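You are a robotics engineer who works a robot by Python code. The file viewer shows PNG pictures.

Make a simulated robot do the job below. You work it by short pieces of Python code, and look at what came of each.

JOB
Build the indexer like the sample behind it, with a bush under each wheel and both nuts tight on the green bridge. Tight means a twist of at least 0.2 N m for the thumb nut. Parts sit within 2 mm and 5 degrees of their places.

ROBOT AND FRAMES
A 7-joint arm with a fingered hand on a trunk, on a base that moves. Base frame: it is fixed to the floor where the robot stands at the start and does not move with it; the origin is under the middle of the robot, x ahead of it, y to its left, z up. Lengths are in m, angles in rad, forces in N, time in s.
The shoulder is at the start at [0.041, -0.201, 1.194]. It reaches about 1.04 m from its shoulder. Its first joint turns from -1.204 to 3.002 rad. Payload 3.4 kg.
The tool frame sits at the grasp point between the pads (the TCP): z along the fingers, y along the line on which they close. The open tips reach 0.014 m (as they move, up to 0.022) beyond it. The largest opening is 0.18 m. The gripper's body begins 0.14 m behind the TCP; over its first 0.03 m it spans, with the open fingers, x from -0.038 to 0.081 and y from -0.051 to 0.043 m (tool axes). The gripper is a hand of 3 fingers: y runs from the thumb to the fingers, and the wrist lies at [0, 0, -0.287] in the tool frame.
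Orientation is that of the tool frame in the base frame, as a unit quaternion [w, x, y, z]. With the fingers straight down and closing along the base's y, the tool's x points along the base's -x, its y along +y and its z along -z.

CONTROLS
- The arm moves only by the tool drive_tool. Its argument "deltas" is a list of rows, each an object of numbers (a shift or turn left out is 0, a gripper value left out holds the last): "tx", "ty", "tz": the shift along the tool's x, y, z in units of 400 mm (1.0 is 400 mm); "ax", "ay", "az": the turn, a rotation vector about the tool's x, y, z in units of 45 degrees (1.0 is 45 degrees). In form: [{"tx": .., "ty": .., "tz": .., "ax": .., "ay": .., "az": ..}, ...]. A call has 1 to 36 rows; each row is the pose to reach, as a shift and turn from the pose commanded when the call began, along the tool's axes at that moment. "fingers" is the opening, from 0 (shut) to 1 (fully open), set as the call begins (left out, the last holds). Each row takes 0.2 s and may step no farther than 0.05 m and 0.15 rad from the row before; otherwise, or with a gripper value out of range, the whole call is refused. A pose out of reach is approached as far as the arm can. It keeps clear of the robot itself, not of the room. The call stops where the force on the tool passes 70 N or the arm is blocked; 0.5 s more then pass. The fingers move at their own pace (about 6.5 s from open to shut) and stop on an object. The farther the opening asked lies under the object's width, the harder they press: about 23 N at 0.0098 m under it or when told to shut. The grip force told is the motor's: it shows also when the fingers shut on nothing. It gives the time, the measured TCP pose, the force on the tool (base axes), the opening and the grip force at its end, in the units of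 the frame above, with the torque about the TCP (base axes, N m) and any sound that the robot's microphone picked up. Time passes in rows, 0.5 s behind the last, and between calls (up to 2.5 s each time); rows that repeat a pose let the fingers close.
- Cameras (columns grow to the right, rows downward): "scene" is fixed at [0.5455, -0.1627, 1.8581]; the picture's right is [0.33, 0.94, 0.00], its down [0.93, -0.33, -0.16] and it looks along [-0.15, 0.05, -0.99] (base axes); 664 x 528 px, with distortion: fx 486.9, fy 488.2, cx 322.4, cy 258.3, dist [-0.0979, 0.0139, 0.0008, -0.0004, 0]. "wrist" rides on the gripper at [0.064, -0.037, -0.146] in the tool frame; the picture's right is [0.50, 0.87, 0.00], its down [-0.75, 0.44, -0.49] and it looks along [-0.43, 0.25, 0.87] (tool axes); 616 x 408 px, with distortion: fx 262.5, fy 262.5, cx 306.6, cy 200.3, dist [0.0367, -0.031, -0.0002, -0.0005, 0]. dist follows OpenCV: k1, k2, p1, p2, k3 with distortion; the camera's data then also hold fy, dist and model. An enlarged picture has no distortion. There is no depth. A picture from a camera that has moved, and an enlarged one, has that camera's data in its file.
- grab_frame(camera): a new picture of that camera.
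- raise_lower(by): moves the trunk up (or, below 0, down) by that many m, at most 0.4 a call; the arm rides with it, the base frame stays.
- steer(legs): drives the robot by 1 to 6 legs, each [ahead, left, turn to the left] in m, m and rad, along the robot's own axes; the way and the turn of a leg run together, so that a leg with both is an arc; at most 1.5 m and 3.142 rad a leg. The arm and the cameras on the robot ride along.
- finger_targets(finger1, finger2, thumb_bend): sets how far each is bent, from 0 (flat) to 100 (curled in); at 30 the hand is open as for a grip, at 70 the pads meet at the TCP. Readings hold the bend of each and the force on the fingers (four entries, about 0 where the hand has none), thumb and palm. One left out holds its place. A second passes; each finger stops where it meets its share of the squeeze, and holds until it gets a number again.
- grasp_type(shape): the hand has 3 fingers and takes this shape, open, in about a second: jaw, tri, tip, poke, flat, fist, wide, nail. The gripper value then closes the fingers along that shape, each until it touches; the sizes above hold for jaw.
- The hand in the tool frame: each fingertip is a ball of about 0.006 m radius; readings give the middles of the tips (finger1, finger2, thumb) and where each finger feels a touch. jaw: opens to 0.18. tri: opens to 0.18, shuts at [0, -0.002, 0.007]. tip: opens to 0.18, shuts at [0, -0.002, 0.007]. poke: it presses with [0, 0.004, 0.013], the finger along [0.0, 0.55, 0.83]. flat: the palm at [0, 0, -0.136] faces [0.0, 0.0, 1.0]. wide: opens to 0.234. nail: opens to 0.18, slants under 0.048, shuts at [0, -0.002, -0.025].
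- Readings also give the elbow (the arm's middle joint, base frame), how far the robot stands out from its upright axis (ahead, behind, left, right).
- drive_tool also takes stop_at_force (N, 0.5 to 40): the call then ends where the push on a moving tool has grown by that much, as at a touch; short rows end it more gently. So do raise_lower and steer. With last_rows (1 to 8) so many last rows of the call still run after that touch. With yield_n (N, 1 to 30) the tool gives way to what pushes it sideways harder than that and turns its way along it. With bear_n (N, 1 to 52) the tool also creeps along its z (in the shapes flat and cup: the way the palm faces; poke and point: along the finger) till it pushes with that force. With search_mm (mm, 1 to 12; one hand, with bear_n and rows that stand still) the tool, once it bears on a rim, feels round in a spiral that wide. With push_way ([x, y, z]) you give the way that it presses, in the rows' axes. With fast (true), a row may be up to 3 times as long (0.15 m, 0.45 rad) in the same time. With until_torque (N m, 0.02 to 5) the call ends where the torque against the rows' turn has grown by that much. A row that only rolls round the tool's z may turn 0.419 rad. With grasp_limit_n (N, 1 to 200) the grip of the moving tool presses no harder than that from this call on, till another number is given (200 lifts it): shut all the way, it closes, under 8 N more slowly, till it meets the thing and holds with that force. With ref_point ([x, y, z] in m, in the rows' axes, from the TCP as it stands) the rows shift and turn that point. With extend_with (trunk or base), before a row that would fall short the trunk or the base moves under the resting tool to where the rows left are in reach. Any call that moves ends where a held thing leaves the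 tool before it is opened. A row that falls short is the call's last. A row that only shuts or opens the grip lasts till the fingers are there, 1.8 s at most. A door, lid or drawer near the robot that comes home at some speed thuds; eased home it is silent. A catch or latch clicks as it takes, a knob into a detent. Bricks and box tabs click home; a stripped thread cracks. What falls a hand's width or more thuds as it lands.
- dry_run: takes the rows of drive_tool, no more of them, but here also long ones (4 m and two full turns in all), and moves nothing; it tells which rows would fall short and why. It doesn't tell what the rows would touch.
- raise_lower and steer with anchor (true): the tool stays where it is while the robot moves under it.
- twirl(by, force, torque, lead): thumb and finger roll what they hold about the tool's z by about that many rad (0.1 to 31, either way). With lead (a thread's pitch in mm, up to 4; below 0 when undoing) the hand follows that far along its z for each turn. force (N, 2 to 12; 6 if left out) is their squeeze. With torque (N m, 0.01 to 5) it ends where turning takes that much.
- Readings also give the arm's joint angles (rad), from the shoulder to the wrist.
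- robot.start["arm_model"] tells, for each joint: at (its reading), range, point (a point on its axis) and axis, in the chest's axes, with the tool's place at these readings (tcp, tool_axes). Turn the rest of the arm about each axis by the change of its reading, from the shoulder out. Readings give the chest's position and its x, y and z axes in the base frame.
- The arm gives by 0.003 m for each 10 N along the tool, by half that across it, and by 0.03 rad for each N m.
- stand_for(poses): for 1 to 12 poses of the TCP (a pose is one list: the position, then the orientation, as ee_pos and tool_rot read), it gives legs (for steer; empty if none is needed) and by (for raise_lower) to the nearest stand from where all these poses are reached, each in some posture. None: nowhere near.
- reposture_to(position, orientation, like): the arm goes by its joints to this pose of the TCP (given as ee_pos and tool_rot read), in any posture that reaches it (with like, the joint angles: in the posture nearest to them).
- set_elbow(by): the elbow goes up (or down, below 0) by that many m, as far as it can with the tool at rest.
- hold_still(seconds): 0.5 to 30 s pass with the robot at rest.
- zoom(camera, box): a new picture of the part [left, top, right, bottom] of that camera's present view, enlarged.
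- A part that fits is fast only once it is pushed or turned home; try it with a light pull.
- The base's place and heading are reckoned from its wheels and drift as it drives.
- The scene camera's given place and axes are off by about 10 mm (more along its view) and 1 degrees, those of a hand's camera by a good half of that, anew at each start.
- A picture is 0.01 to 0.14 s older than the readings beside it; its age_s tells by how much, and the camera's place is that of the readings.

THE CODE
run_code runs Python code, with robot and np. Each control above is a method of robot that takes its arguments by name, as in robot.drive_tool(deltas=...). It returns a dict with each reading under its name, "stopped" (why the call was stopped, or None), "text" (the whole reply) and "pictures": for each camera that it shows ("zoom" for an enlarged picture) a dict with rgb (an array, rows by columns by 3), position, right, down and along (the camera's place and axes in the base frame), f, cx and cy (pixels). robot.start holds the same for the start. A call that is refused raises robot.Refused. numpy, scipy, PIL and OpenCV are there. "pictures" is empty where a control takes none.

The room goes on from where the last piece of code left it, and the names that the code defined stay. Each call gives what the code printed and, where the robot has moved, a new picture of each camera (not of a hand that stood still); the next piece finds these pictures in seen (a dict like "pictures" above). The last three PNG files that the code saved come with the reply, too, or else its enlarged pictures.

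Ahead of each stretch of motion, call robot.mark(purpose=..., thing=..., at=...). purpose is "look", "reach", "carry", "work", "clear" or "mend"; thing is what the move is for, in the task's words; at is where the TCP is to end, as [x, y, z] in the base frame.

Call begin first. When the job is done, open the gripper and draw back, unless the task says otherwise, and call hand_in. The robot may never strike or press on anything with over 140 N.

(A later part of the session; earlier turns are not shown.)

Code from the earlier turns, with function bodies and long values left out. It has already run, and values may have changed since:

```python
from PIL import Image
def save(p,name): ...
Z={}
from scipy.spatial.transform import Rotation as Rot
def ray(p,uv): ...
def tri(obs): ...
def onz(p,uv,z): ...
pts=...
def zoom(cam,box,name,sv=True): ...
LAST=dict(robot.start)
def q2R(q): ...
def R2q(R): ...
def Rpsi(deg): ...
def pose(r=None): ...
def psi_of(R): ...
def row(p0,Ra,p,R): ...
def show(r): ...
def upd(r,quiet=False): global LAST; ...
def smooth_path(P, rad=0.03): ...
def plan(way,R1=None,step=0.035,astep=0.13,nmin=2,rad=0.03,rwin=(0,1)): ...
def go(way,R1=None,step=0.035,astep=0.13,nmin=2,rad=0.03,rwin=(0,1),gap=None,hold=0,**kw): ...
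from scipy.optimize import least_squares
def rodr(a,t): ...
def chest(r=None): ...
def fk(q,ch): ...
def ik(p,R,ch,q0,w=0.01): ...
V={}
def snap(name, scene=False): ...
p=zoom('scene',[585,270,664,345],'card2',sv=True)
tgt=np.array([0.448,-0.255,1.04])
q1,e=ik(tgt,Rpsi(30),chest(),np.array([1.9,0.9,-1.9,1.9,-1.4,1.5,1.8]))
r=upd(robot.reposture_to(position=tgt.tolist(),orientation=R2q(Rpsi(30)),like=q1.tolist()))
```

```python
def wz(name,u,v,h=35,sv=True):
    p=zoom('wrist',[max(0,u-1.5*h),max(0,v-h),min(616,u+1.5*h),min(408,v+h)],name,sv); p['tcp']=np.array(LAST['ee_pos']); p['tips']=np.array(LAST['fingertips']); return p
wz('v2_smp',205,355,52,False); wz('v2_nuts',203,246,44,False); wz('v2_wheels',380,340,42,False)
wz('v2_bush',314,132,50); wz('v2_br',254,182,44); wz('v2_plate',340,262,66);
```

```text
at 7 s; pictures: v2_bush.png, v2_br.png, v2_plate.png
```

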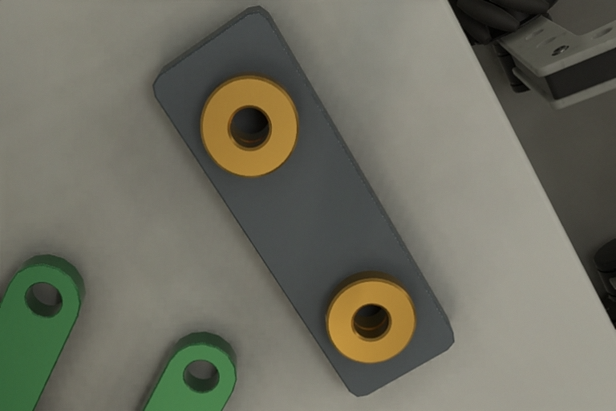

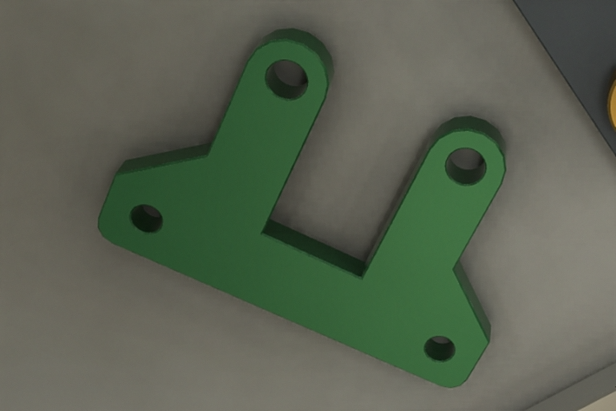

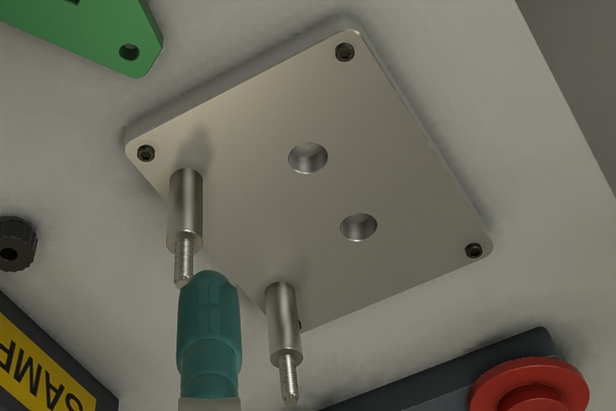

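```python
for n in ['v2_smp','v2_nuts','v2_wheels']: save(Z[n],n+'.png')
```

```text
at 7 s; pictures: v2_smp.png, v2_nuts.png, v2_wheels.png
```

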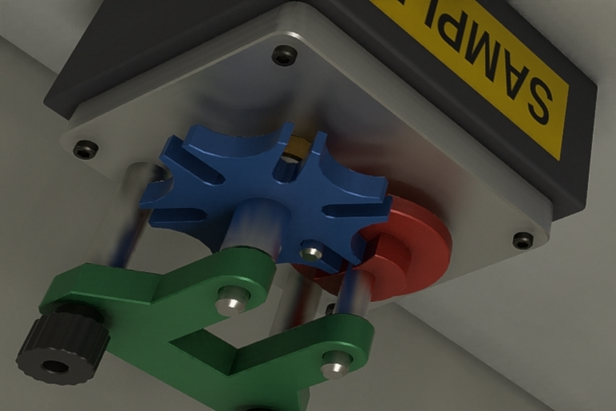

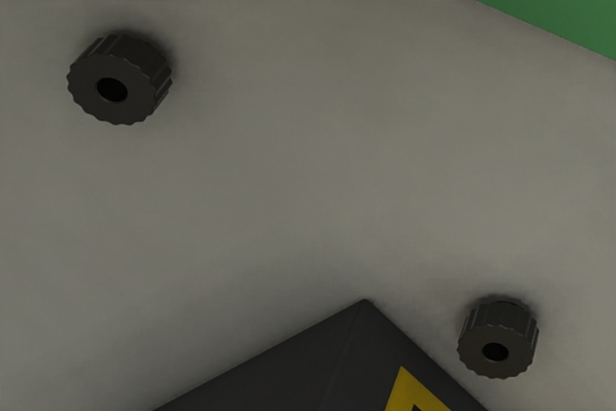

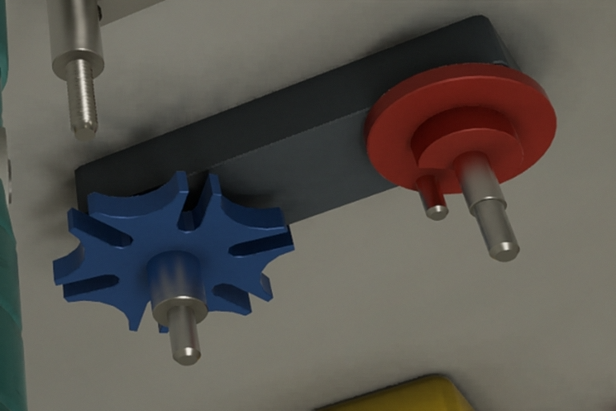

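```python
for n in ['v1_br','v1_plate','v1_wheels']: save(Z[n],n+'.png')
```

```text
at 7 s; pictures: v1_br.png, v1_plate.png, v1_wheels.png
```

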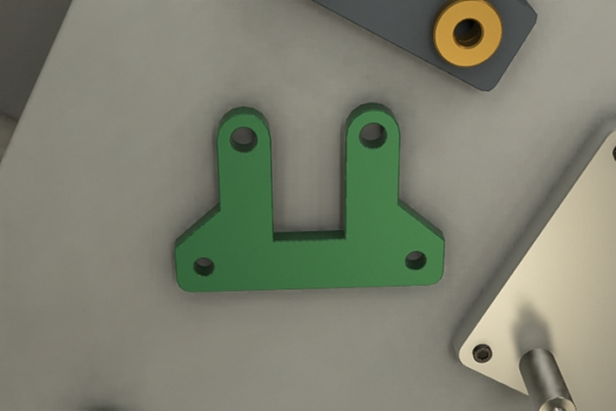

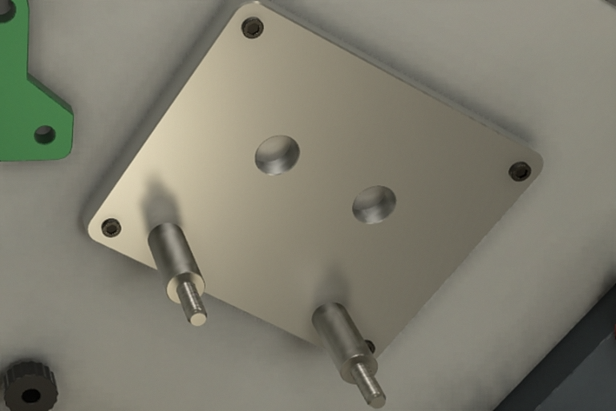

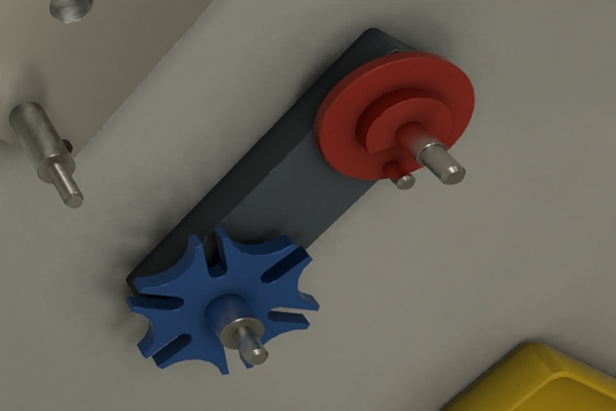

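```python
OBS={k:list(v) for k,v in pts.items()}
def add(n,**kw):
    for k,uv in kw.items(): OBS.setdefault(k,[]); OBS[k]=[o for o in OBS[k] if o[0]!=n]+[(n,uv)]
add('s_plate',scrD=(548.5,317.5))
add('v2_bush',bushR=(249.5,127.3),bushL=(370.5,321.5),brA=(43.7,299.5),brB=(200.5,376.3))
add('v2_br',brA=(286.5,79.5),brB=(465.7,166.5),brC=(146.5,218.5),brD=(439.7,349))
add('v2_plate',scrA=(344.5,52),scrB=(474,250.5),scrC=(145.5,153.5),holeR=(307.7,158),holeL=(358.7,227),studL=(291,402))
add('v2_smp',smpScrA=(284,56),smpScrB=(523.5,241.5),smpBlue=(231,307),smpRed=(334,371.5))
add('v2_nuts',nut1=(112.3,89.7),nut2=(495.3,352))
add('v2_wheels',redtop=(506,255.5),redpin=(437.5,214.5),bluetop=(187.3,359))
add('v1_br',brA=(243.7,139.3),brB=(372.7,135.3),brC=(203.7,266.3),brD=(415.7,260.3),bushL=(467.7,33),scrC=(482.5,353.7))
add('v1_plate',scrA=(252.3,28),scrB=(520,172),scrC=(111.3,228.3),holeR=(277,155.3),holeL=(374,204.5),studR=(198.3,319.7),studL=(377.3,402))
add('v1_wheels',redtop=(456,177),redpin=(406,183.3),bluetop=(258.7,358),studL=(75,201))
def vid(n):
    if n[0] in 'sS': return 'S'
    if n.startswith('w_'): return 'v0'
    return n.split('_')[0]
def camR(p):
    M=np.array([p['right'],p['down'],p['along']],float).T; U,_,Vt=np.linalg.svd(M); return U@Vt
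CAL=dict(S=np.zeros(6),W=np.zeros(6),V={})
def campose(n,cal=None):
    cal=cal or CAL; p=Z[n]; R=camR(p); o=np.array(p['position'],float); v=vid(n)
    d=cal['S'] if v=='S' else cal['W']
    o=o+R@d[3:]; R=R@Rot.from_rotvec(d[:3]).as_matrix()
    if v in cal['V']:
        e=cal['V'][v]; E=Rot.from_rotvec(e[:3]).as_matrix(); c=np.array(V[v]['r']['ee_pos'])
        o=c+E@(o-c)+e[3:]; R=E@R
    return o,R
def proj(n,X,cal=None,cp=None):
    o,R=cp or campose(n,cal); p=Z[n]; c=(np.atleast_2d(X)-o)@R
    return np.c_[p['f']*c[:,0]/c[:,2]+p['cx'],p['f']*c[:,1]/c[:,2]+p['cy']]
def cray(n,uv):
    o,R=campose(n); p=Z[n]; d=R@np.array([(uv[0]-p['cx'])/p['f'],(uv[1]-p['cy'])/p['f'],1]); return o,d/np.linalg.norm(d)
def cz(n,uv,z):
    o,d=cray(n,uv); return o+d*(z-o[2])/d[2]
def ctri(obs):
    A=np.zeros((3,3));b=np.zeros(3);rs=[cray(n,uv) for n,uv in obs]
    for o,d in rs:
        M=np.eye(3)-np.outer(d,d);A+=M;b+=M@o
    X=np.linalg.solve(A,b); return X,[round(float(np.linalg.norm(np.cross(X-o,d)))*1000,2) for o,d in rs]
SAMEZ=[['scrA','scrB','scrC'],['holeR','holeL'],['brA','brB','brC','brD'],['bushR','bushL'],['nut1','nut2'],['studR','studL'],['smpScrA','smpScrB'],['smpBlue','smpRed']]
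EXTRA=[]
P={}
def ba(verbose=True,sp=0.0004,sr=0.002):
    global CAL,P,COV
    keys=[k for k in OBS if len({vid(n) for n,_ in OBS[k]})>=2]
    ims=sorted({n for k in keys for n,_ in OBS[k]}); vs=sorted({vid(n) for n in ims}-{'S'})
    byim={n:[(i,uv) for i,k in enumerate(keys) for m,uv in OBS[k] if m==n] for n in ims}
    def unpack(x):
        cal=dict(S=x[:6],W=x[6:12],V={v:x[12+6*i:18+6*i] for i,v in enumerate(vs)}); return cal,x[12+6*len(vs):].reshape(-1,3)
    def f(x):
        cal,X=unpack(x); r=[]
        for n in ims:
            idx=[i for i,_ in byim[n]]; r.append(((proj(n,X[idx],cal)-np.array([uv for _,uv in byim[n]]))/0.7).ravel())
        r+= [cal['S'][:3]/0.015,cal['S'][3:]/0.012,cal['W'][:3]/0.008,cal['W'][3:]/0.005]
        for v in vs:
            e=cal['V'][v]; r+=[e[:3]/(np.array([sr,sr,0.005]) if v=='v0' else sr),e[3:]/(np.array([.003,.003,.001]) if v=='v0' else (0.001 if v=='v1' else sp))]
        for g in SAMEZ:
            z=np.array([X[keys.index(k),2] for k in g if k in keys]); r.append((z-z.mean())/0.0002)
        for fn in EXTRA: r.append(np.atleast_1d(fn(cal,dict(zip(keys,X)))))
        return np.concatenate(r)
    x0=np.r_[CAL['S'],CAL['W'],np.concatenate([CAL['V'].get(v,np.zeros(6)) for v in vs]),np.concatenate([P[k] if k in P else ctri(OBS[k])[0] for k in keys])]
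    s=least_squares(f,x0,x_scale=0.001,loss='soft_l1',f_scale=2.0)
    CAL,X=unpack(s.x); P=dict(zip(keys,X)); sd=np.sqrt(np.diag(np.linalg.inv(s.jac.T@s.jac))); sc,sX=unpack(sd)
    print('cost',s.cost,'n',len(s.fun)-len(x0)); print('S',CAL['S'],sc['S']); print('W',CAL['W'],sc['W'])
    if verbose:
        for v in vs: print(v,CAL['V'][v])
        for i,k in enumerate(keys): print(k,X[i],'sd',(sX[i]*1000).round(1),'res',[round(float(np.linalg.norm(proj(n,X[i])[0]-uv)),1) for n,uv in OBS[k]])
ba()
```

```text
cost 22.379442133366886 n 122
S [-0.0093 -0.0129  0.0025 -0.013   0.0018 -0.0007] [0.0041 0.0051 0.0069 0.0051 0.0041 0.0061]
W [-0.0057 -0.0006  0.0015  0.0005  0.0063  0.0032] [0.0032 0.0042 0.0061 0.0023 0.0034 0.0046]
v0 [ 0.0011 -0.0007 -0.0013  0.0004 -0.0027  0.0005]
v1 [-0.0008 -0.0005 -0.0006  0.0002  0.     -0.0005]
v2 [-0.0007  0.0008  0.0007 -0.      0.0001  0.    ]
scrA [ 0.4587 -0.1177  0.8851] sd [2.5 2.6 5.8] res [0.1, 0.2, 0.6, 0.3]
scrB [0.4528 0.0222 0.8851] sd [3.  3.1 5.8] res [0.3, 0.7, 0.7, 0.4]
scrC [ 0.5626 -0.1133  0.8851] sd [2.8 2.9 5.8] res [0.3, 0.4, 0.5, 0.4, 0.4]
holeR [ 0.4988 -0.072   0.8836] sd [2.8 2.8 5.8] res [0.3, 0.5, 0.3, 0.2]
holeL [ 0.4966 -0.0201  0.8836] sd [3.  3.  5.8] res [0.2, 0.1, 0.2, 0.3]
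studR [ 0.5556 -0.0884  0.9469] sd [2.8 2.9 5.6] res [0.3, 1.0, 1.0]
studL [0.5517 0.0011 0.9469] sd [3.1 3.2 5.6] res [0.1, 0.1, 0.6, 0.6, 0.7]
bushR [ 0.452  -0.2651  0.8907] sd [2.3 2.4 5.8] res [0.4, 0.6, 0.4]
bushL [ 0.4493 -0.2011  0.8908] sd [2.4 2.5 5.8] res [0.3, 0.2, 0.3, 0.1]
brA [ 0.5315 -0.2514  0.8793] sd [2.5 2.6 5.8] res [0.3, 0.4, 0.1, 0.2, 0.3]
brB [ 0.5041 -0.2072  0.8793] sd [2.5 2.6 5.8] res [0.5, 0.6, 0.9, 0.4, 0.3]
brC [ 0.5891 -0.2379  0.8793] sd [2.8 2.8 5.8] res [0.5, 0.3, 0.2, 0.4]
brD [ 0.5417 -0.1613  0.8793] sd [2.7 2.8 5.8] res [0.3, 0.3, 0.2, 0.3]
nut1 [ 0.6903 -0.2355  0.8849] sd [3.2 3.3 5.9] res [0.0, 0.1, 0.0]
nut2 [ 0.6569 -0.0932  0.8849] sd [3.2 3.3 5.8] res [0.1, 0.5, 0.2]
redtop [0.4668 0.1374 0.9373] sd [3.6 3.5 5.6] res [0.4, 1.4, 0.5, 1.2]
redpin [0.4862 0.1551 0.9078] sd [3.7 3.7 5.7] res [0.2, 0.6, 0.2, 0.6]
bluetop [0.5826 0.1423 0.937 ] sd [3.9 3.8 5.7] res [0.5, 0.2, 0.1, 0.5]
smpBlue [ 0.7479 -0.0616  0.9985] sd [3.6 3.8 5.6] res [0.7, 0.9, 1.0]
smpRed [ 0.7461 -0.0095  0.9984] sd [3.8 3.9 5.6] res [0.3, 0.6, 0.4]
smpScrA [ 0.7085 -0.1071  0.9449] sd [3.3 3.5 5.7] res [0.3, 0.3, 0.3]
smpScrB [0.7023 0.0327 0.9449] sd [3.8 3.9 5.7] res [0.2, 0.6, 0.1]
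smpNutL [0.8002 0.011  1.0109] sd [4.1 4.2 5.7] res [0.1, 0.2]
at 7 s; pictures: none, as the robot has not moved
```

```python
from PIL import ImageDraw
def circ(c,r,n=72):
    t=np.linspace(0,2*np.pi,n); return np.array(c)+np.c_[r*np.cos(t),r*np.sin(t),0*t]
def overlay(n,curves,out=None,k=2,crop=None,gain=1.0):
    a=np.clip(255*(np.asarray(Z[n]['rgb'])/255.)**(1/gain),0,255).astype(np.uint8)
    im=Image.fromarray(a); im=im.resize((im.width*k,im.height*k),Image.BICUBIC); d=ImageDraw.Draw(im)
    cols=['red','cyan','yellow','magenta','lime','white','orange']
    for i,c in enumerate(curves):
        uv=(proj(n,c)+0.5)*k-0.5
        for u,v in uv: d.ellipse([u-0.8,v-0.8,u+0.8,v+0.8],fill=cols[i%7])
    if crop: im=im.crop([c*k for c in crop])
    if out: im.save(out)
    return im
ez=np.array([0,0,1.])
def size(n,a,b,z): return np.linalg.norm(cz(n,a,z)-cz(n,b,z))*1000
print('flange',size('v2_bush',(200.5,127),(298.5,127),.8907),'bore',size('v2_bush',(227.5,127),(271.5,127),.8907),size('v2_bush',(230,127),(269,127),.8907))
print('plate hole',size('s_plate',(228.5,260),(277.5,260),.8836))
print('bridge holes',size('v2_br',(265,79.5),(308,79.5),.8793),size('v2_br',(424,349),(455,349),.8793))
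print('nut',size('s_nuts',(61,420),(153,420),.885),size('s_nuts',(91,420),(124,420),.885))
b=P['bushL'];b2=P['bushR']
overlay('v2_bush',[circ(b,.0125),circ(b-.006*ez,.0125),circ(b-.008*ez,.0125),circ(b2,.0125),circ(b2-.006*ez,.0125)],'o1.png',k=4,crop=[290,230,480,411],gain=1.5)
```

```text
flange 25.83531751411497 bore 11.599530311705005 10.281401867156857
plate hole 18.794477295759144
bridge holes 11.226057131026387 9.13346351533389
nut 26.067255996651497 9.350175285919317
at 7 s; pictures: o1.png
```

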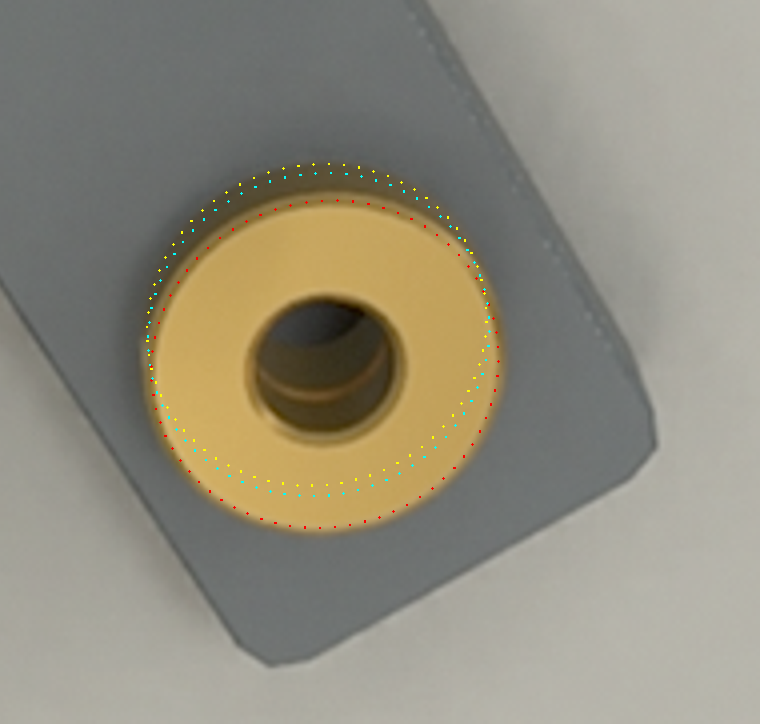

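```python
robot.mark(purpose='reach',thing='first bush',at=[0.452,-0.265,0.897])
r=upd(robot.grasp_type(shape='tip'))
r=go([[0.452,-0.265,0.945]],Rpsi(30),gap=0.046,nmin=22)
print(r['fingertips'],r['joint angles'],r['bend'])
snap('v3',True)
```

```text
t 8.4 pos [ 0.4491 -0.2553  1.0402] psi 30.13 zaxis [-0.0009 -0.0044 -1.    ] F [-0.3, -0.5, 0.4] T [-0.01, 0.04, 0.01] gap 0.1798 grip 0.1 ff [0.0, 0.1, 0.0, 0.1, 0.0, 0.0] stopped None
22 rows
t 15.1 pos [ 0.4509 -0.2637  0.944 ] psi 30.13 zaxis [-0.001   0.0039 -1.    ] F [0.3, 0.6, -0.5] T [-0.01, 0.03, 0.02] gap 0.0447 grip 0.0 ff [0.0, 0.0, 0.0, 0.0, 0.0, 0.0] stopped None
   extra {"joints allow a turn about the tool's z of": [1.222, -4.712]}
[[0.025, 0.0142, 0.0077], [-0.0253, 0.0143, 0.0062], [-0.0004, -0.0287, 0.0071]] [1.477, 1.449, -1.286, 2.115, -1.524, 1.682, 1.714] [60.0, 60.0, 60.0]
at 15 s; pictures: scene, wrist
```

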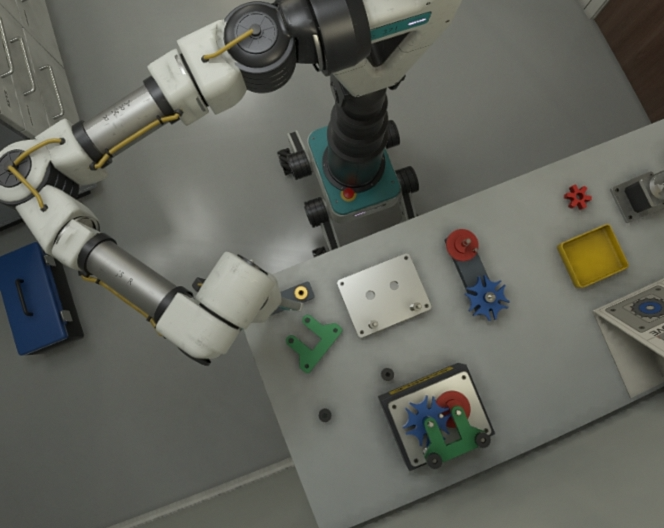

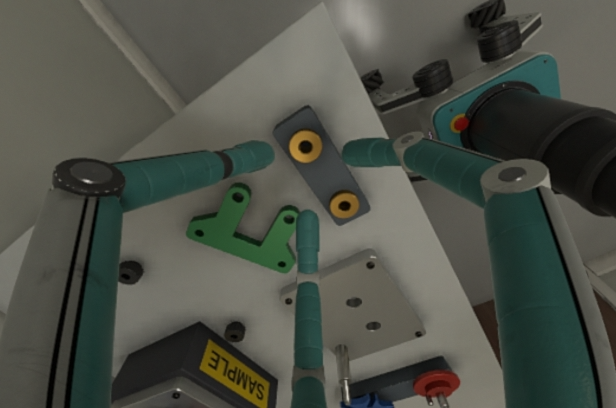

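```python
wz('v3_nuts',182,302,46,False); wz('v3_sm',190,370,38,False)
wz('v3_f1',362,152,34,False); wz('v3_f2',308,228,34,False); wz('v3_th',256,156,34,False); wz('v3_b1',306,146,34,False); wz('v3_b2',344,204,34,False)
wz('v3_bush',310,168,66); wz('v3_br',245,228,50); wz('v3_plate',355,305,60);
```

```text
at 15 s; pictures: v3_bush.png, v3_br.png, v3_plate.png
```

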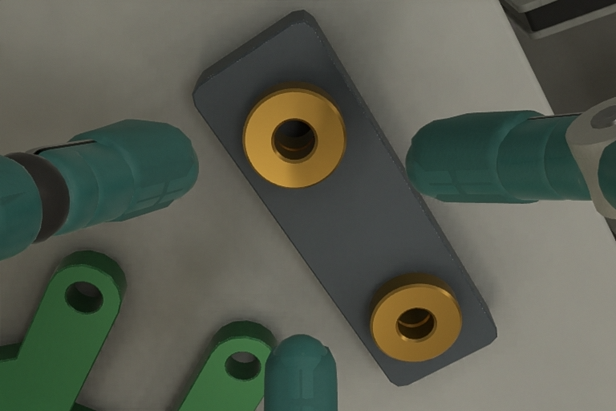

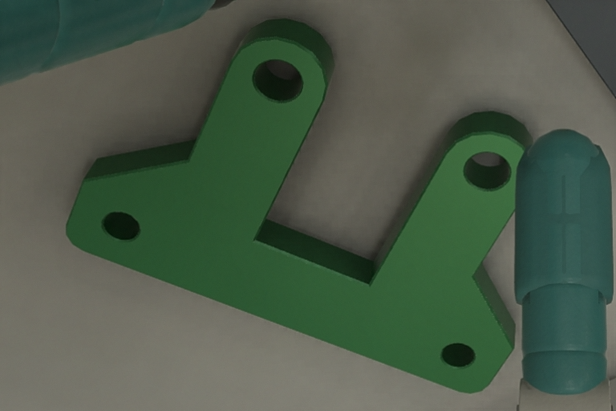

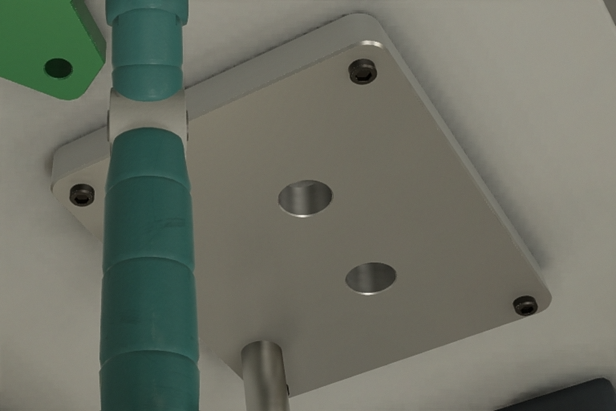

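```python
# nominal mount from the readings
def toolframe_from_cam(p): pass
ms=[]
for v in V:
    p=V[v]['full']; t,R=pose(V[v]['r']); ms.append((R.T@(p['position']-t),R.T@camR(p))); print(v,ms[-1][0],Rot.from_matrix(ms[-1][1]).as_euler('ZXZ',degrees=True))
MT=np.mean([m[0] for m in ms],0); MR=Rot.from_matrix([m[1] for m in ms]).mean().as_matrix()
def toolpose(n,cal=None):
    cal=cal or CAL; p=Z[n]; R=camR(p)@MR.T; t=p['position']-R@MT; v=vid(n)
    if v in cal['V']:
        e=cal['V'][v]; R=Rot.from_rotvec(e[:3]).as_matrix()@R; t=t+e[3:]
    return t,R
def ball(n,c,r):
    o,_=campose(n); d=(c-o)/np.linalg.norm(c-o); a=np.cross(d,[1,0,0]);a/=np.linalg.norm(a);b=np.cross(d,a);t=np.linspace(0,2*np.pi,60)
    return c+r*(np.outer(np.cos(t),a)+np.outer(np.sin(t),b))
def tile(ims,out,cols=None):
    cols=cols or len(ims); w=max(i.width for i in ims);h=max(i.height for i in ims)
    T=Image.new('RGB',(w*cols,h*((len(ims)+cols-1)//cols)))
    for k,i in enumerate(ims): T.paste(i,(w*(k%cols),h*(k//cols)))
    T.save(out)
ims=[]
for n in ['v3_th','v3_f2','v3_f1']:
    t,R=toolpose(n); ims.append(overlay(n,[ball(n,t+R@c,0.006) for c in Z[n]['tips']],k=1,gain=1.4))
ims.append(overlay('v3_nuts',[],k=1,gain=1.4))
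tile(ims,'o1.png',2)
save(Z['v3_b1'],'b1.png');save(Z['v3_b2'],'b2.png')
```

```text
v0 [ 0.0643 -0.0366 -0.1455] [-119.9471   29.4837  179.9247]
v1 [ 0.0627 -0.0378 -0.1467] [-120.1633   29.4415 -179.8168]
v2 [ 0.0639 -0.0376 -0.1441] [-119.9883   29.6456 -179.9179]
v3 [ 0.0645 -0.0388 -0.1454] [-119.8255   29.7451  179.9382]
at 15 s; pictures: o1.png, b1.png, b2.png
```

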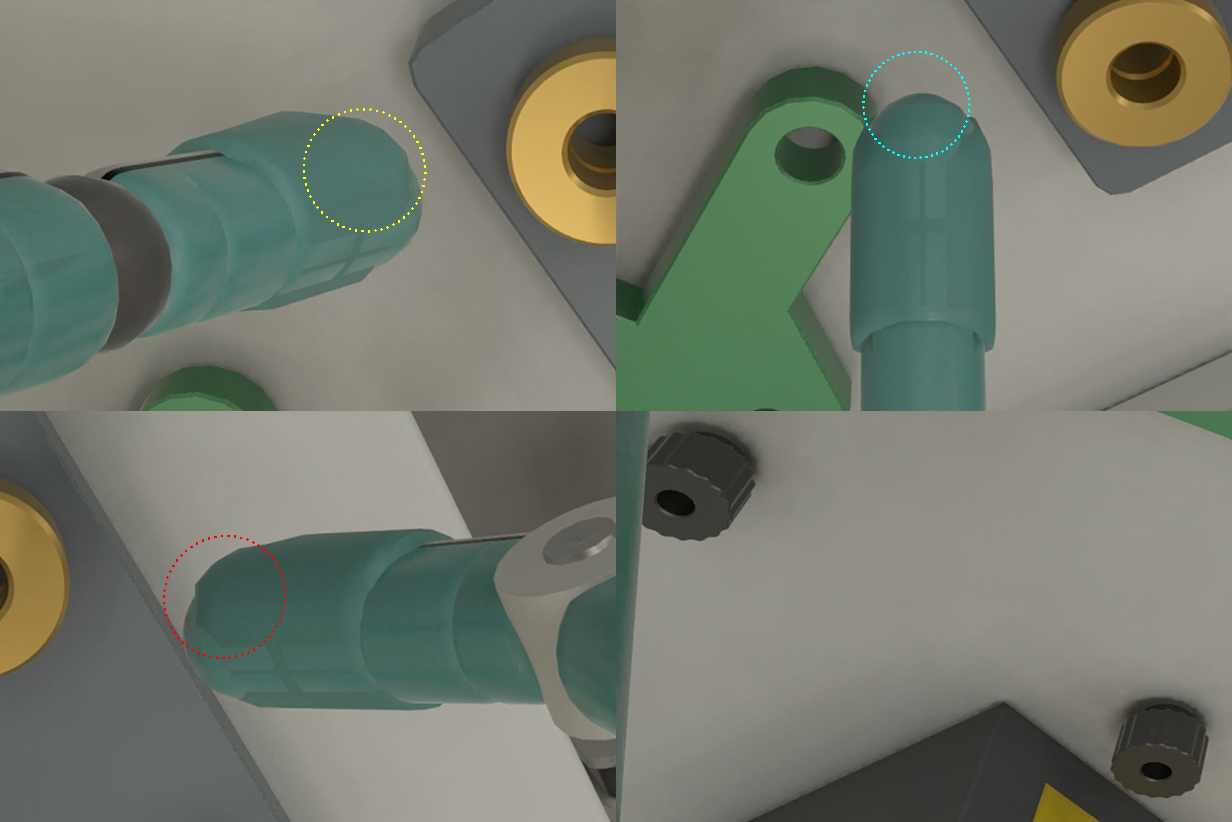

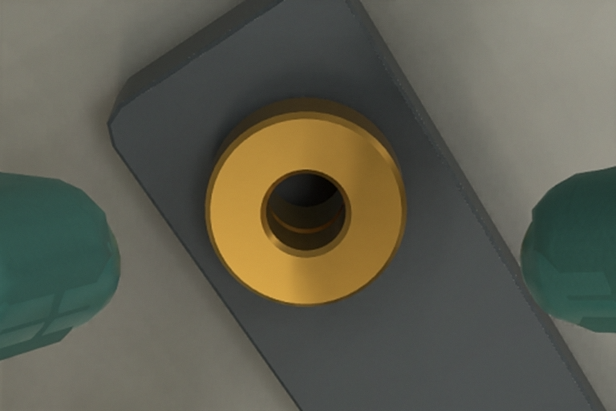

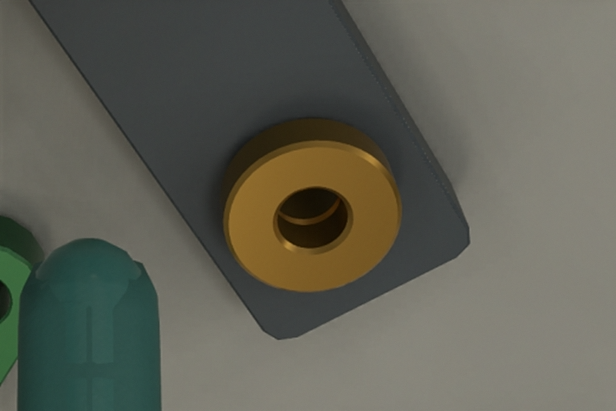

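```python
MT=np.array([0.064,-0.037,-0.146]); MR=Rot.from_euler('ZXZ',[-120,29.5,180],degrees=True).as_matrix(); print(MR.T)
for v in V:
    p=V[v]['full']; R=camR(p)@MR.T; t=p['position']-R@MT; print(v,t,'psi',psi_of(R).round(2),R[:,2],' ee',V[v]['r']['ee_pos'])
add('v3_b1',bushR=(306,212.5)); add('v3_b2',bushL=(313,220))
add('v3_bush',bushR=(294,140),bushL=(416.3,323.5),brA=(84,297),brB=(242.7,366))
add('v3_br',brA=(277.3,80.7),brB=(487,171.3),brC=(121,225.7),brD=(458,355))
add('v3_plate',scrA=(362.5,74),scrB=(526,307.5),scrC=(81,197.5),holeR=(305.3,198.5),holeL=(370.7,278.3))
add('v3_nuts',nut1=(59.5,92),nut2=(540.5,359.5))
TIPOBS=[('v3_th',2,(361,209)),('v3_f2',1,(305.5,147)),('v3_f1',0,(245,224)),('v0_f2',1,(307,169))]
Z['v0_f2']['tips']=np.array(robot.start['fingertips'])
def tipres(cal,X):
    r=[]
    for n,i,uv in TIPOBS:
        t,R=toolpose(n,cal); r+=list((proj(n,t+R@Z[n]['tips'][i],cal)[0]-uv)/4.0)
    return r
EXTRA[:]=[tipres]
ba()
print(np.array(tipres(CAL,P))*4)
```

```text
[[ 0.5     0.866   0.    ]
 [-0.7538  0.4352 -0.4924]
 [-0.4265  0.2462  0.8704]]
v0 [ 0.3658 -0.3755  1.2048] psi 0.01 [-0.0019  0.0013 -1.    ]  ee [0.3661, -0.3758, 1.2053]
v1 [ 0.4407 -0.2996  1.2059] psi 0.12 [-0.0037  0.0008 -1.    ]  ee [0.4396, -0.299, 1.2053]
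v2 [ 0.4495 -0.2554  1.0385] psi 30.05 [-0.0002 -0.0018 -1.    ]  ee [0.449, -0.2552, 1.0402]
v3 [ 0.4519 -0.2651  0.9437] psi 30.01 [ 0.0016  0.0073 -1.    ]  ee [0.4509, -0.2637, 0.944]
cost 32.559901729384414 n 164
S [-0.0094 -0.0121  0.0068 -0.0149  0.005   0.0093] [0.0037 0.0046 0.0043 0.0043 0.0034 0.0029]
W [-0.0065 -0.0027  0.0052 -0.0007  0.0011  0.0107] [0.0022 0.0028 0.0038 0.0005 0.0005 0.001 ]
v0 [ 0.001  -0.0007 -0.0015  0.0008 -0.002   0.0003]
v1 [-0.001  -0.0008 -0.001   0.0006  0.0002 -0.0005]
v2 [-0.0008  0.0002  0.0005 -0.0001 -0.0001  0.0002]
v3 [ 0.0006  0.0009  0.0007  0.      0.0001 -0.0002]
scrA [ 0.4602 -0.1199  0.8777] sd [0.8 1.  1.4] res [0.2, 0.3, 0.9, 0.1, 0.5]
scrB [0.4549 0.0197 0.8776] sd [1.3 1.5 1.4] res [0.3, 0.6, 0.9, 0.5, 0.1]
scrC [ 0.5638 -0.1159  0.8777] sd [1.  1.1 1.4] res [0.1, 0.6, 0.7, 0.5, 0.2, 0.8]
holeR [ 0.5004 -0.0743  0.8756] sd [1.  1.2 1.4] res [0.4, 0.7, 0.2, 0.3, 0.3]
holeL [ 0.4984 -0.0226  0.8756] sd [1.1 1.3 1.4] res [0.2, 0.3, 0.1, 0.2, 0.3]
studR [ 0.5569 -0.091   0.939 ] sd [1.  1.2 1.4] res [0.2, 1.0, 1.0]
studL [ 0.5534 -0.0017  0.939 ] sd [1.3 1.5 1.4] res [0.1, 0.1, 0.5, 0.6, 0.7]
bushR [ 0.4528 -0.2668  0.8831] sd [0.5 0.6 1.5] res [0.6, 0.5, 0.4, 0.3, 0.5]
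bushL [ 0.4503 -0.2029  0.8831] sd [0.6 0.8 1.4] res [0.1, 0.1, 0.7, 0.1, 0.5, 0.9]
brA [ 0.5322 -0.2534  0.8713] sd [0.7 0.7 1.5] res [0.1, 0.4, 0.2, 0.2, 0.3, 0.2, 0.5]
brB [ 0.5051 -0.2091  0.8713] sd [0.6 0.8 1.5] res [0.7, 0.5, 0.8, 0.5, 0.3, 0.1, 0.1]
brC [ 0.5897 -0.2403  0.8712] sd [0.9 0.9 1.5] res [0.4, 0.5, 0.1, 0.2, 0.3]
brD [ 0.5427 -0.1636  0.8712] sd [0.8 1.  1.5] res [0.3, 0.5, 0.6, 0.1, 0.6]
nut1 [ 0.6906 -0.2383  0.8773] sd [1.2 1.2 1.5] res [0.1, 0.1, 0.2, 0.2]
nut2 [ 0.6578 -0.0961  0.8773] sd [1.2 1.4 1.5] res [0.3, 0.5, 0.1, 0.4]
redtop [0.4693 0.1345 0.9295] sd [1.7 1.9 1.4] res [0.4, 1.4, 0.4, 1.2]
redpin [0.4888 0.1522 0.9001] sd [1.8 2.  1.5] res [0.2, 0.6, 0.2, 0.6]
bluetop [0.5849 0.1389 0.9292] sd [1.8 2.  1.4] res [0.5, 0.2, 0.1, 0.5]
smpBlue [ 0.7488 -0.0652  0.9906] sd [1.6 1.7 1.4] res [0.7, 0.9, 1.0]
smpRed [ 0.7472 -0.0131  0.9905] sd [1.7 1.9 1.4] res [0.3, 0.6, 0.4]
smpScrA [ 0.7093 -0.1103  0.9371] sd [1.4 1.5 1.4] res [0.3, 0.3, 0.3]
smpScrB [0.7037 0.0292 0.9372] sd [1.7 1.9 1.4] res [0.3, 0.6, 0.2]
smpNutL [0.8012 0.007  1.003 ] sd [1.9 2.1 1.5] res [0.2, 0.3]
[ 0.4001 -0.4888  3.1674  5.5037 -1.2884 -1.8641 -3.1477 -3.0132]
at 15 s; pictures: none, as the robot has not moved
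```

```python
b=P['bushL']
i1=overlay('v3_b2',[circ(b-.0007*ez,.013),circ(b-.008*ez,.013),circ(b-.010*ez,.013),circ(b-.008*ez,.0052)],k=3,crop=[200,90,490,350],gain=2)
h=P['holeR']
i2=overlay('v3_plate',[circ(h,.0093),circ(P['holeL'],.0093)],k=4,crop=[240,140,440,330],gain=1.5)
tile([i1,i2],'o1.png')
# rack top corners
print(ctri([('v3_bush',(193,96)),('v2_bush',(153.5,86)),('w_bush2',(124,191))]))
print(ctri([('v3_bush',(399,385)),('v2_bush',(358,395)),('w_bush2',(413,334.5))]))
# table corner
print(tri([(V['v3']['full'],(324,3)),(V['v2']['full'],(311,10)),(V['v1']['full'],(298,55))]))
```

```text
(array([ 0.4705, -0.2872,  0.8737]), [0.24, 0.13, 0.17])
(array([ 0.4655, -0.1826,  0.8778]), [0.34, 0.56, 0.55])
(array([ 0.3895, -0.3472,  0.8527]), [0.53, 1.81, 2.2])
at 15 s; pictures: o1.png
```

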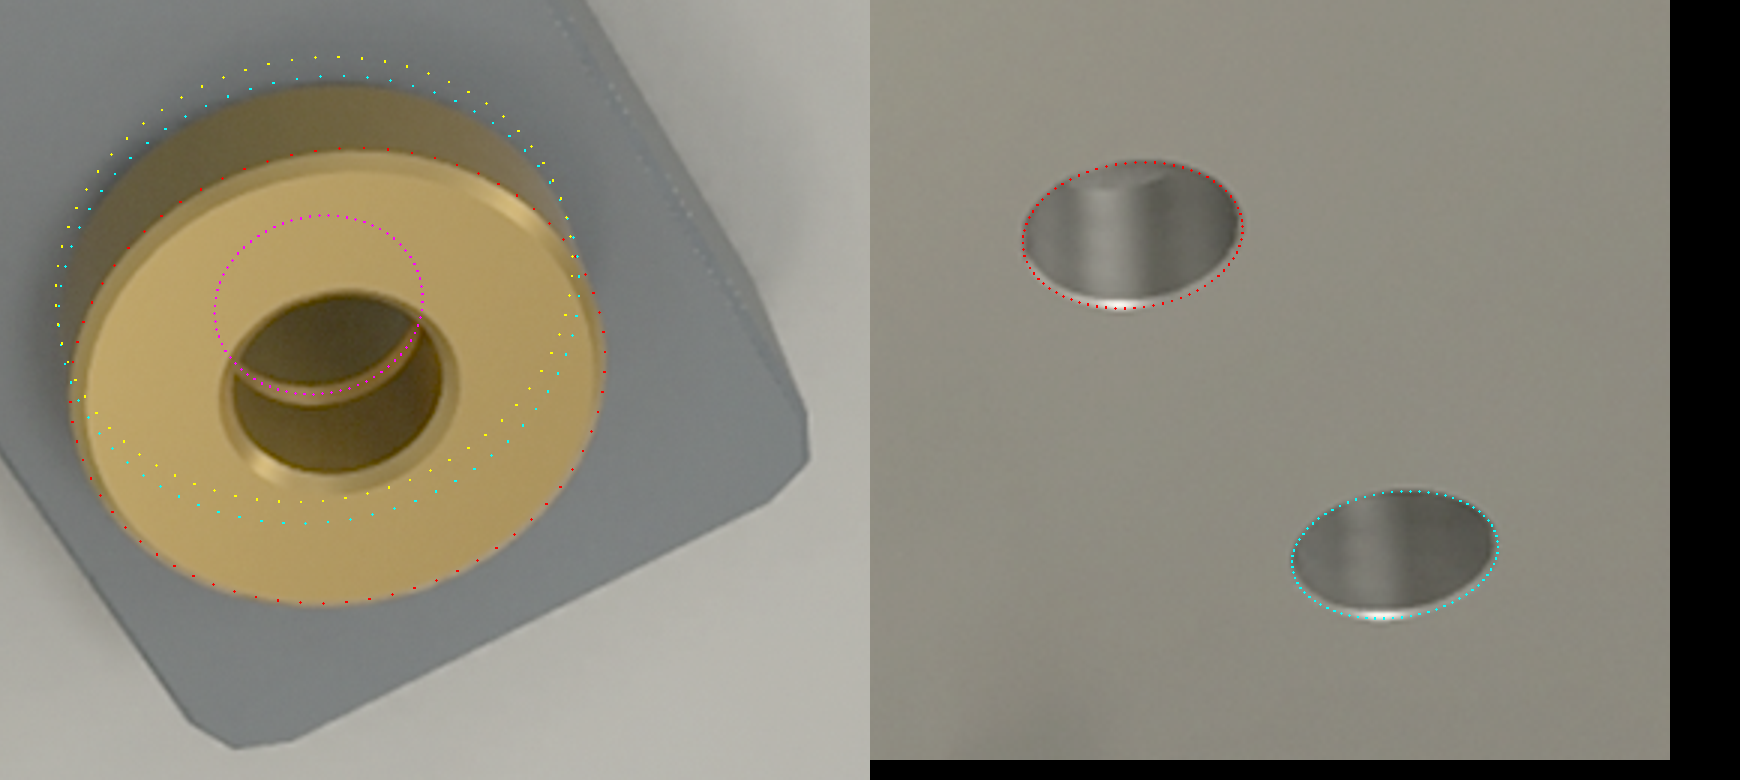

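```python
EST=dict(p=np.array([0.4512,-0.2644,0.9442]),R=Rot.from_rotvec([0.005,-0.0006,0]).as_matrix()@Rpsi(30.0),vp=0.0003**2,vr=0.001**2)
print(EST['R'][:,2])
def meas(r): return np.array(r['ee_pos'],float),q2R(r['tool_rot'])
def pose(r=None):
    return (EST['p'].copy(),EST['R'].copy()) if r is None else meas(r)
def kf(p,R,sp=0.0007,sr=0.002):
    k=EST['vp']/(EST['vp']+sp**2); EST['p']=EST['p']+k*(p-EST['p']); EST['vp']*=1-k
    k=EST['vr']/(EST['vr']+sr**2); EST['R']=Rot.from_rotvec(k*Rot.from_matrix(R@EST['R'].T).as_rotvec()).as_matrix()@EST['R']; EST['vr']*=1-k
def after(r,lastrow=None,free=False):
    if lastrow is not None and not r['stopped']:
        d=np.array([lastrow.get(k,0) for k in('tx','ty','tz')])*0.4; a=np.array([lastrow.get(k,0) for k in('ax','ay','az')])*np.pi/4
        EST['p']=EST['p']+EST['R']@d; EST['R']=EST['R']@Rot.from_rotvec(a).as_matrix()
        EST['vp']+=0.0002**2+(0.002*np.linalg.norm(d))**2; EST['vr']+=0.0005**2+(0.001*np.linalg.norm(a))**2+(0.004*np.linalg.norm(d))**2
    p,R=meas(r)
    if not free or r['stopped'] or np.linalg.norm(p-EST['p'])>0.003: EST['vp']=1.0; EST['vr']+=0.002**2
    if Rot.from_matrix(R@EST['R'].T).magnitude()>0.01: EST['vr']=1.0
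    kf(p,R)
    w=r['pictures'].get('wrist') or robot.grab_frame(camera='wrist')['pictures']['wrist']
    Rc=camR(w)@MR.T; kf(w['position']-Rc@MT,Rc)
    upd(r); print('   EST',EST['p'],'psi %.2f'%psi_of(EST['R']),EST['R'][:,2]); return r
def drive(rows,**kw):
    r=robot.drive_tool(deltas=rows,**kw)
    return after(r,rows[-1],free=not any(k in kw for k in('bear_n','yield_n','search_mm')))
def go(way,R1=None,step=0.035,astep=0.13,nmin=2,rad=0.03,rwin=(0,1),gap=None,hold=0,**kw):
    rows=plan(way,R1,step,astep,nmin,rad,rwin); rows+= [rows[-1]]*hold
    if gap is not None: kw['fingers']=float(gap/0.18)
    print(len(rows),'rows'); return drive(rows,**kw)
r=go([[0.4528,-0.2668,0.905]],Rpsi(30),gap=0.034,nmin=5)
snap('v4'); wz('v4_b1',306,175,42); wz('v4_b2',350,235,36); wz('v4_br',240,255,52);
print(r['fingertips'])
```

```text
[ 0.0006  0.005  -1.    ]
5 rows
t 16.5 pos [ 0.4521 -0.2668  0.9061] psi 30.02 zaxis [-0.0039 -0.001  -1.    ] F [-0.6, 0.2, 0.5] T [0.02, 0.0, 0.03] gap 0.0335 grip 0.0 ff [0.0, 0.1, 0.0, 0.0, 0.0, 0.1] stopped None
   extra {"joints allow a turn about the tool's z of": [1.222, -4.712]}
   EST [ 0.4525 -0.2668  0.9053] psi 30.02 [-0.0021 -0.0004 -1.    ]
[[0.0205, 0.0126, 0.0072], [-0.0203, 0.0117, 0.0067], [-0.0005, -0.0232, 0.0064]]
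at 17 s; pictures: scene, wrist, v4_b1.png, v4_b2.png, v4_br.png
```

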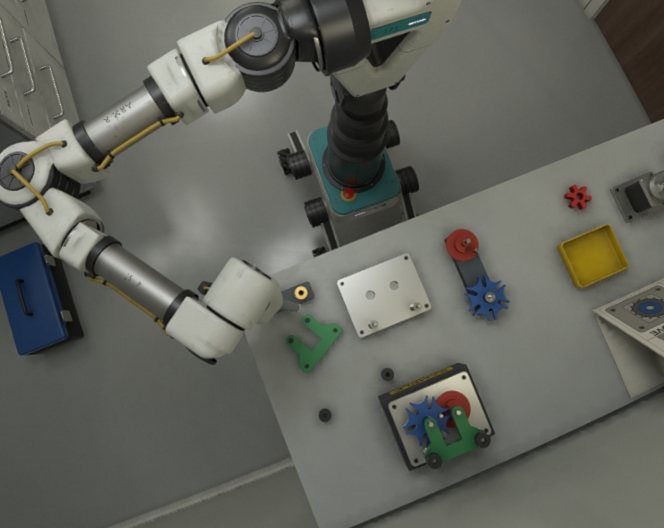

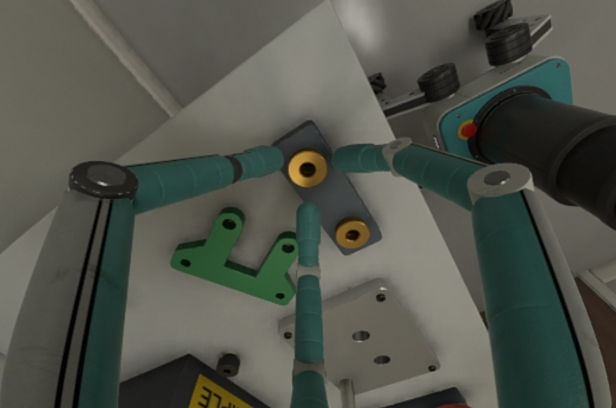

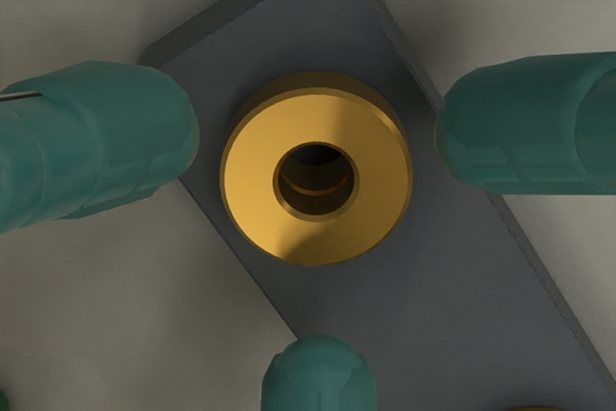

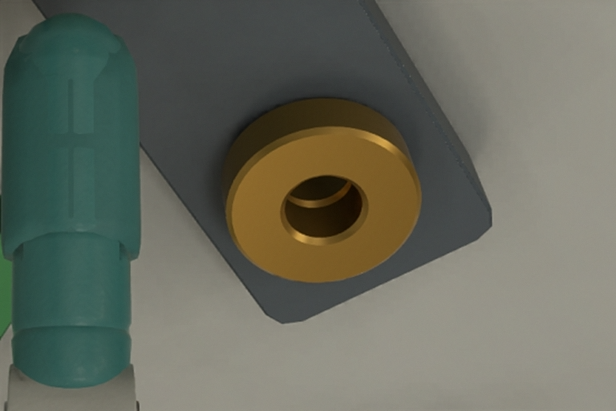

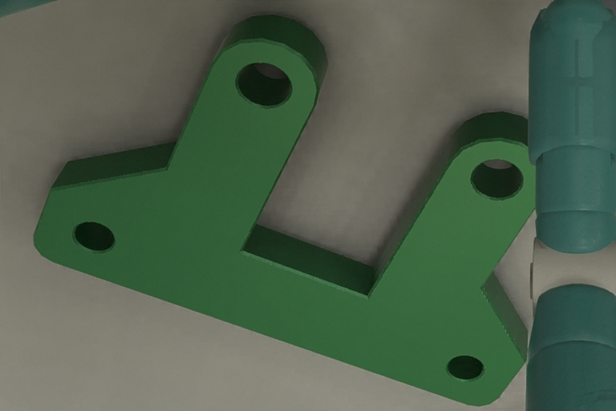

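```python
wz('v4_plate',372,335,52)
add('v4_b1',bushR=(316.5,181.5)); add('v4_b2',bushL=(324.3,210))
add('v4_br',brA=(263.7,84.5),brB=(497.3,179.7),brC=(94.3,236.3),brD=(465.5,367.3))
Z['v4_b1']['tips']=np.array(LAST['fingertips'])
TIPOBS+= [('v4_b1',1,(319,380)),('v4_b1',2,(151,137)),('v4_b1',0,(485,138))]
ba()
print(np.array(tipres(CAL,P))*4)
t,R=toolpose('v4_b1'); print('bush in tool',R.T@(P['bushR']-t))
overlay('v4_b1',[ball('v4_b1',t+R@c,0.006) for c in Z['v4_b1']['tips']],'o1.png',k=2,gain=1.4)
```

```text
cost 41.08142245796333 n 182
S [-0.0088 -0.012   0.0063 -0.0152  0.005   0.0084] [0.0036 0.0045 0.0042 0.0043 0.0034 0.0027]
W [-0.0068 -0.0021  0.0051 -0.0007  0.0012  0.0098] [0.002  0.0027 0.0037 0.0005 0.0004 0.001 ]
v0 [ 0.0009 -0.0002 -0.0015  0.0009 -0.0021  0.0003]
v1 [-0.001  -0.0006 -0.001   0.0005  0.0002 -0.0006]
v2 [-0.0007  0.0006  0.0006 -0.0002  0.0001  0.0002]
v3 [ 0.0003  0.0016  0.0006 -0.0001  0.0005 -0.0001]
v4 [ 0.0009 -0.0019 -0.0001  0.0002 -0.0006 -0.    ]
scrA [ 0.4597 -0.1198  0.8785] sd [0.7 0.9 1.3] res [0.3, 0.3, 0.9, 0.1, 0.6]
scrB [0.4543 0.0198 0.8785] sd [1.2 1.3 1.3] res [0.3, 0.6, 0.9, 0.5, 0.1]
scrC [ 0.5633 -0.1158  0.8786] sd [0.9 1.  1.3] res [0.1, 0.6, 0.7, 0.5, 0.2, 0.7]
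holeR [ 0.4999 -0.0742  0.8765] sd [0.9 1.  1.3] res [0.5, 0.7, 0.2, 0.3, 0.3]
holeL [ 0.4979 -0.0224  0.8764] sd [1.1 1.2 1.3] res [0.2, 0.4, 0.1, 0.2, 0.3]
studR [ 0.5564 -0.0908  0.9398] sd [0.9 1.1 1.3] res [0.2, 1.0, 1.0]
studL [ 0.5528 -0.0016  0.9398] sd [1.2 1.3 1.3] res [0.1, 0.1, 0.5, 0.6, 0.7]
bushR [ 0.4523 -0.2667  0.8842] sd [0.4 0.6 1.3] res [0.8, 0.4, 0.5, 0.3, 0.5, 0.2]
bushL [ 0.4498 -0.2029  0.8842] sd [0.5 0.7 1.2] res [0.3, 0.1, 0.8, 0.1, 0.3, 1.0, 0.3]
brA [ 0.5318 -0.2533  0.872 ] sd [0.6 0.7 1.3] res [0.0, 0.4, 0.3, 0.3, 0.4, 0.2, 0.4, 0.4]
brB [ 0.5046 -0.209   0.872 ] sd [0.6 0.7 1.3] res [0.9, 0.5, 0.8, 0.4, 0.4, 0.1, 0.2, 0.4]
brC [ 0.5893 -0.2401  0.8719] sd [0.7 0.9 1.3] res [0.3, 0.5, 0.1, 0.2, 0.3, 0.0]
brD [ 0.5422 -0.1635  0.8719] sd [0.7 0.9 1.3] res [0.3, 0.7, 0.8, 0.1, 0.2, 0.7]
nut1 [ 0.6901 -0.2381  0.8779] sd [1.  1.2 1.4] res [0.2, 0.1, 0.2, 0.1]
nut2 [ 0.6573 -0.0959  0.878 ] sd [1.1 1.3 1.4] res [0.3, 0.5, 0.2, 0.4]
redtop [0.4687 0.1346 0.9305] sd [1.7 1.6 1.3] res [0.4, 1.4, 0.4, 1.2]
redpin [0.4881 0.1523 0.901 ] sd [1.8 1.7 1.3] res [0.3, 0.5, 0.2, 0.6]
bluetop [0.5843 0.139  0.9301] sd [1.8 1.7 1.3] res [0.5, 0.2, 0.1, 0.5]
smpBlue [ 0.7483 -0.065   0.9913] sd [1.4 1.6 1.3] res [0.7, 0.9, 1.0]
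smpRed [ 0.7467 -0.0129  0.9912] sd [1.6 1.7 1.3] res [0.3, 0.6, 0.4]
smpScrA [ 0.7088 -0.1101  0.9379] sd [1.2 1.4 1.3] res [0.3, 0.4, 0.4]
smpScrB [0.7032 0.0294 0.9379] sd [1.6 1.7 1.3] res [0.3, 0.6, 0.2]
smpNutL [0.8007 0.0072 1.0038] sd [1.7 1.9 1.5] res [0.2, 0.2]
[ 0.7582 -0.0736  2.101   4.0186 -3.7834 -1.2887 -4.2152 -6.1269  0.1687  3.0451 -2.593   3.2224 10.2522 -4.3717]
bush in tool [-0.0008  0.0002  0.0215]
at 17 s; pictures: v4_plate.png, o1.png
```

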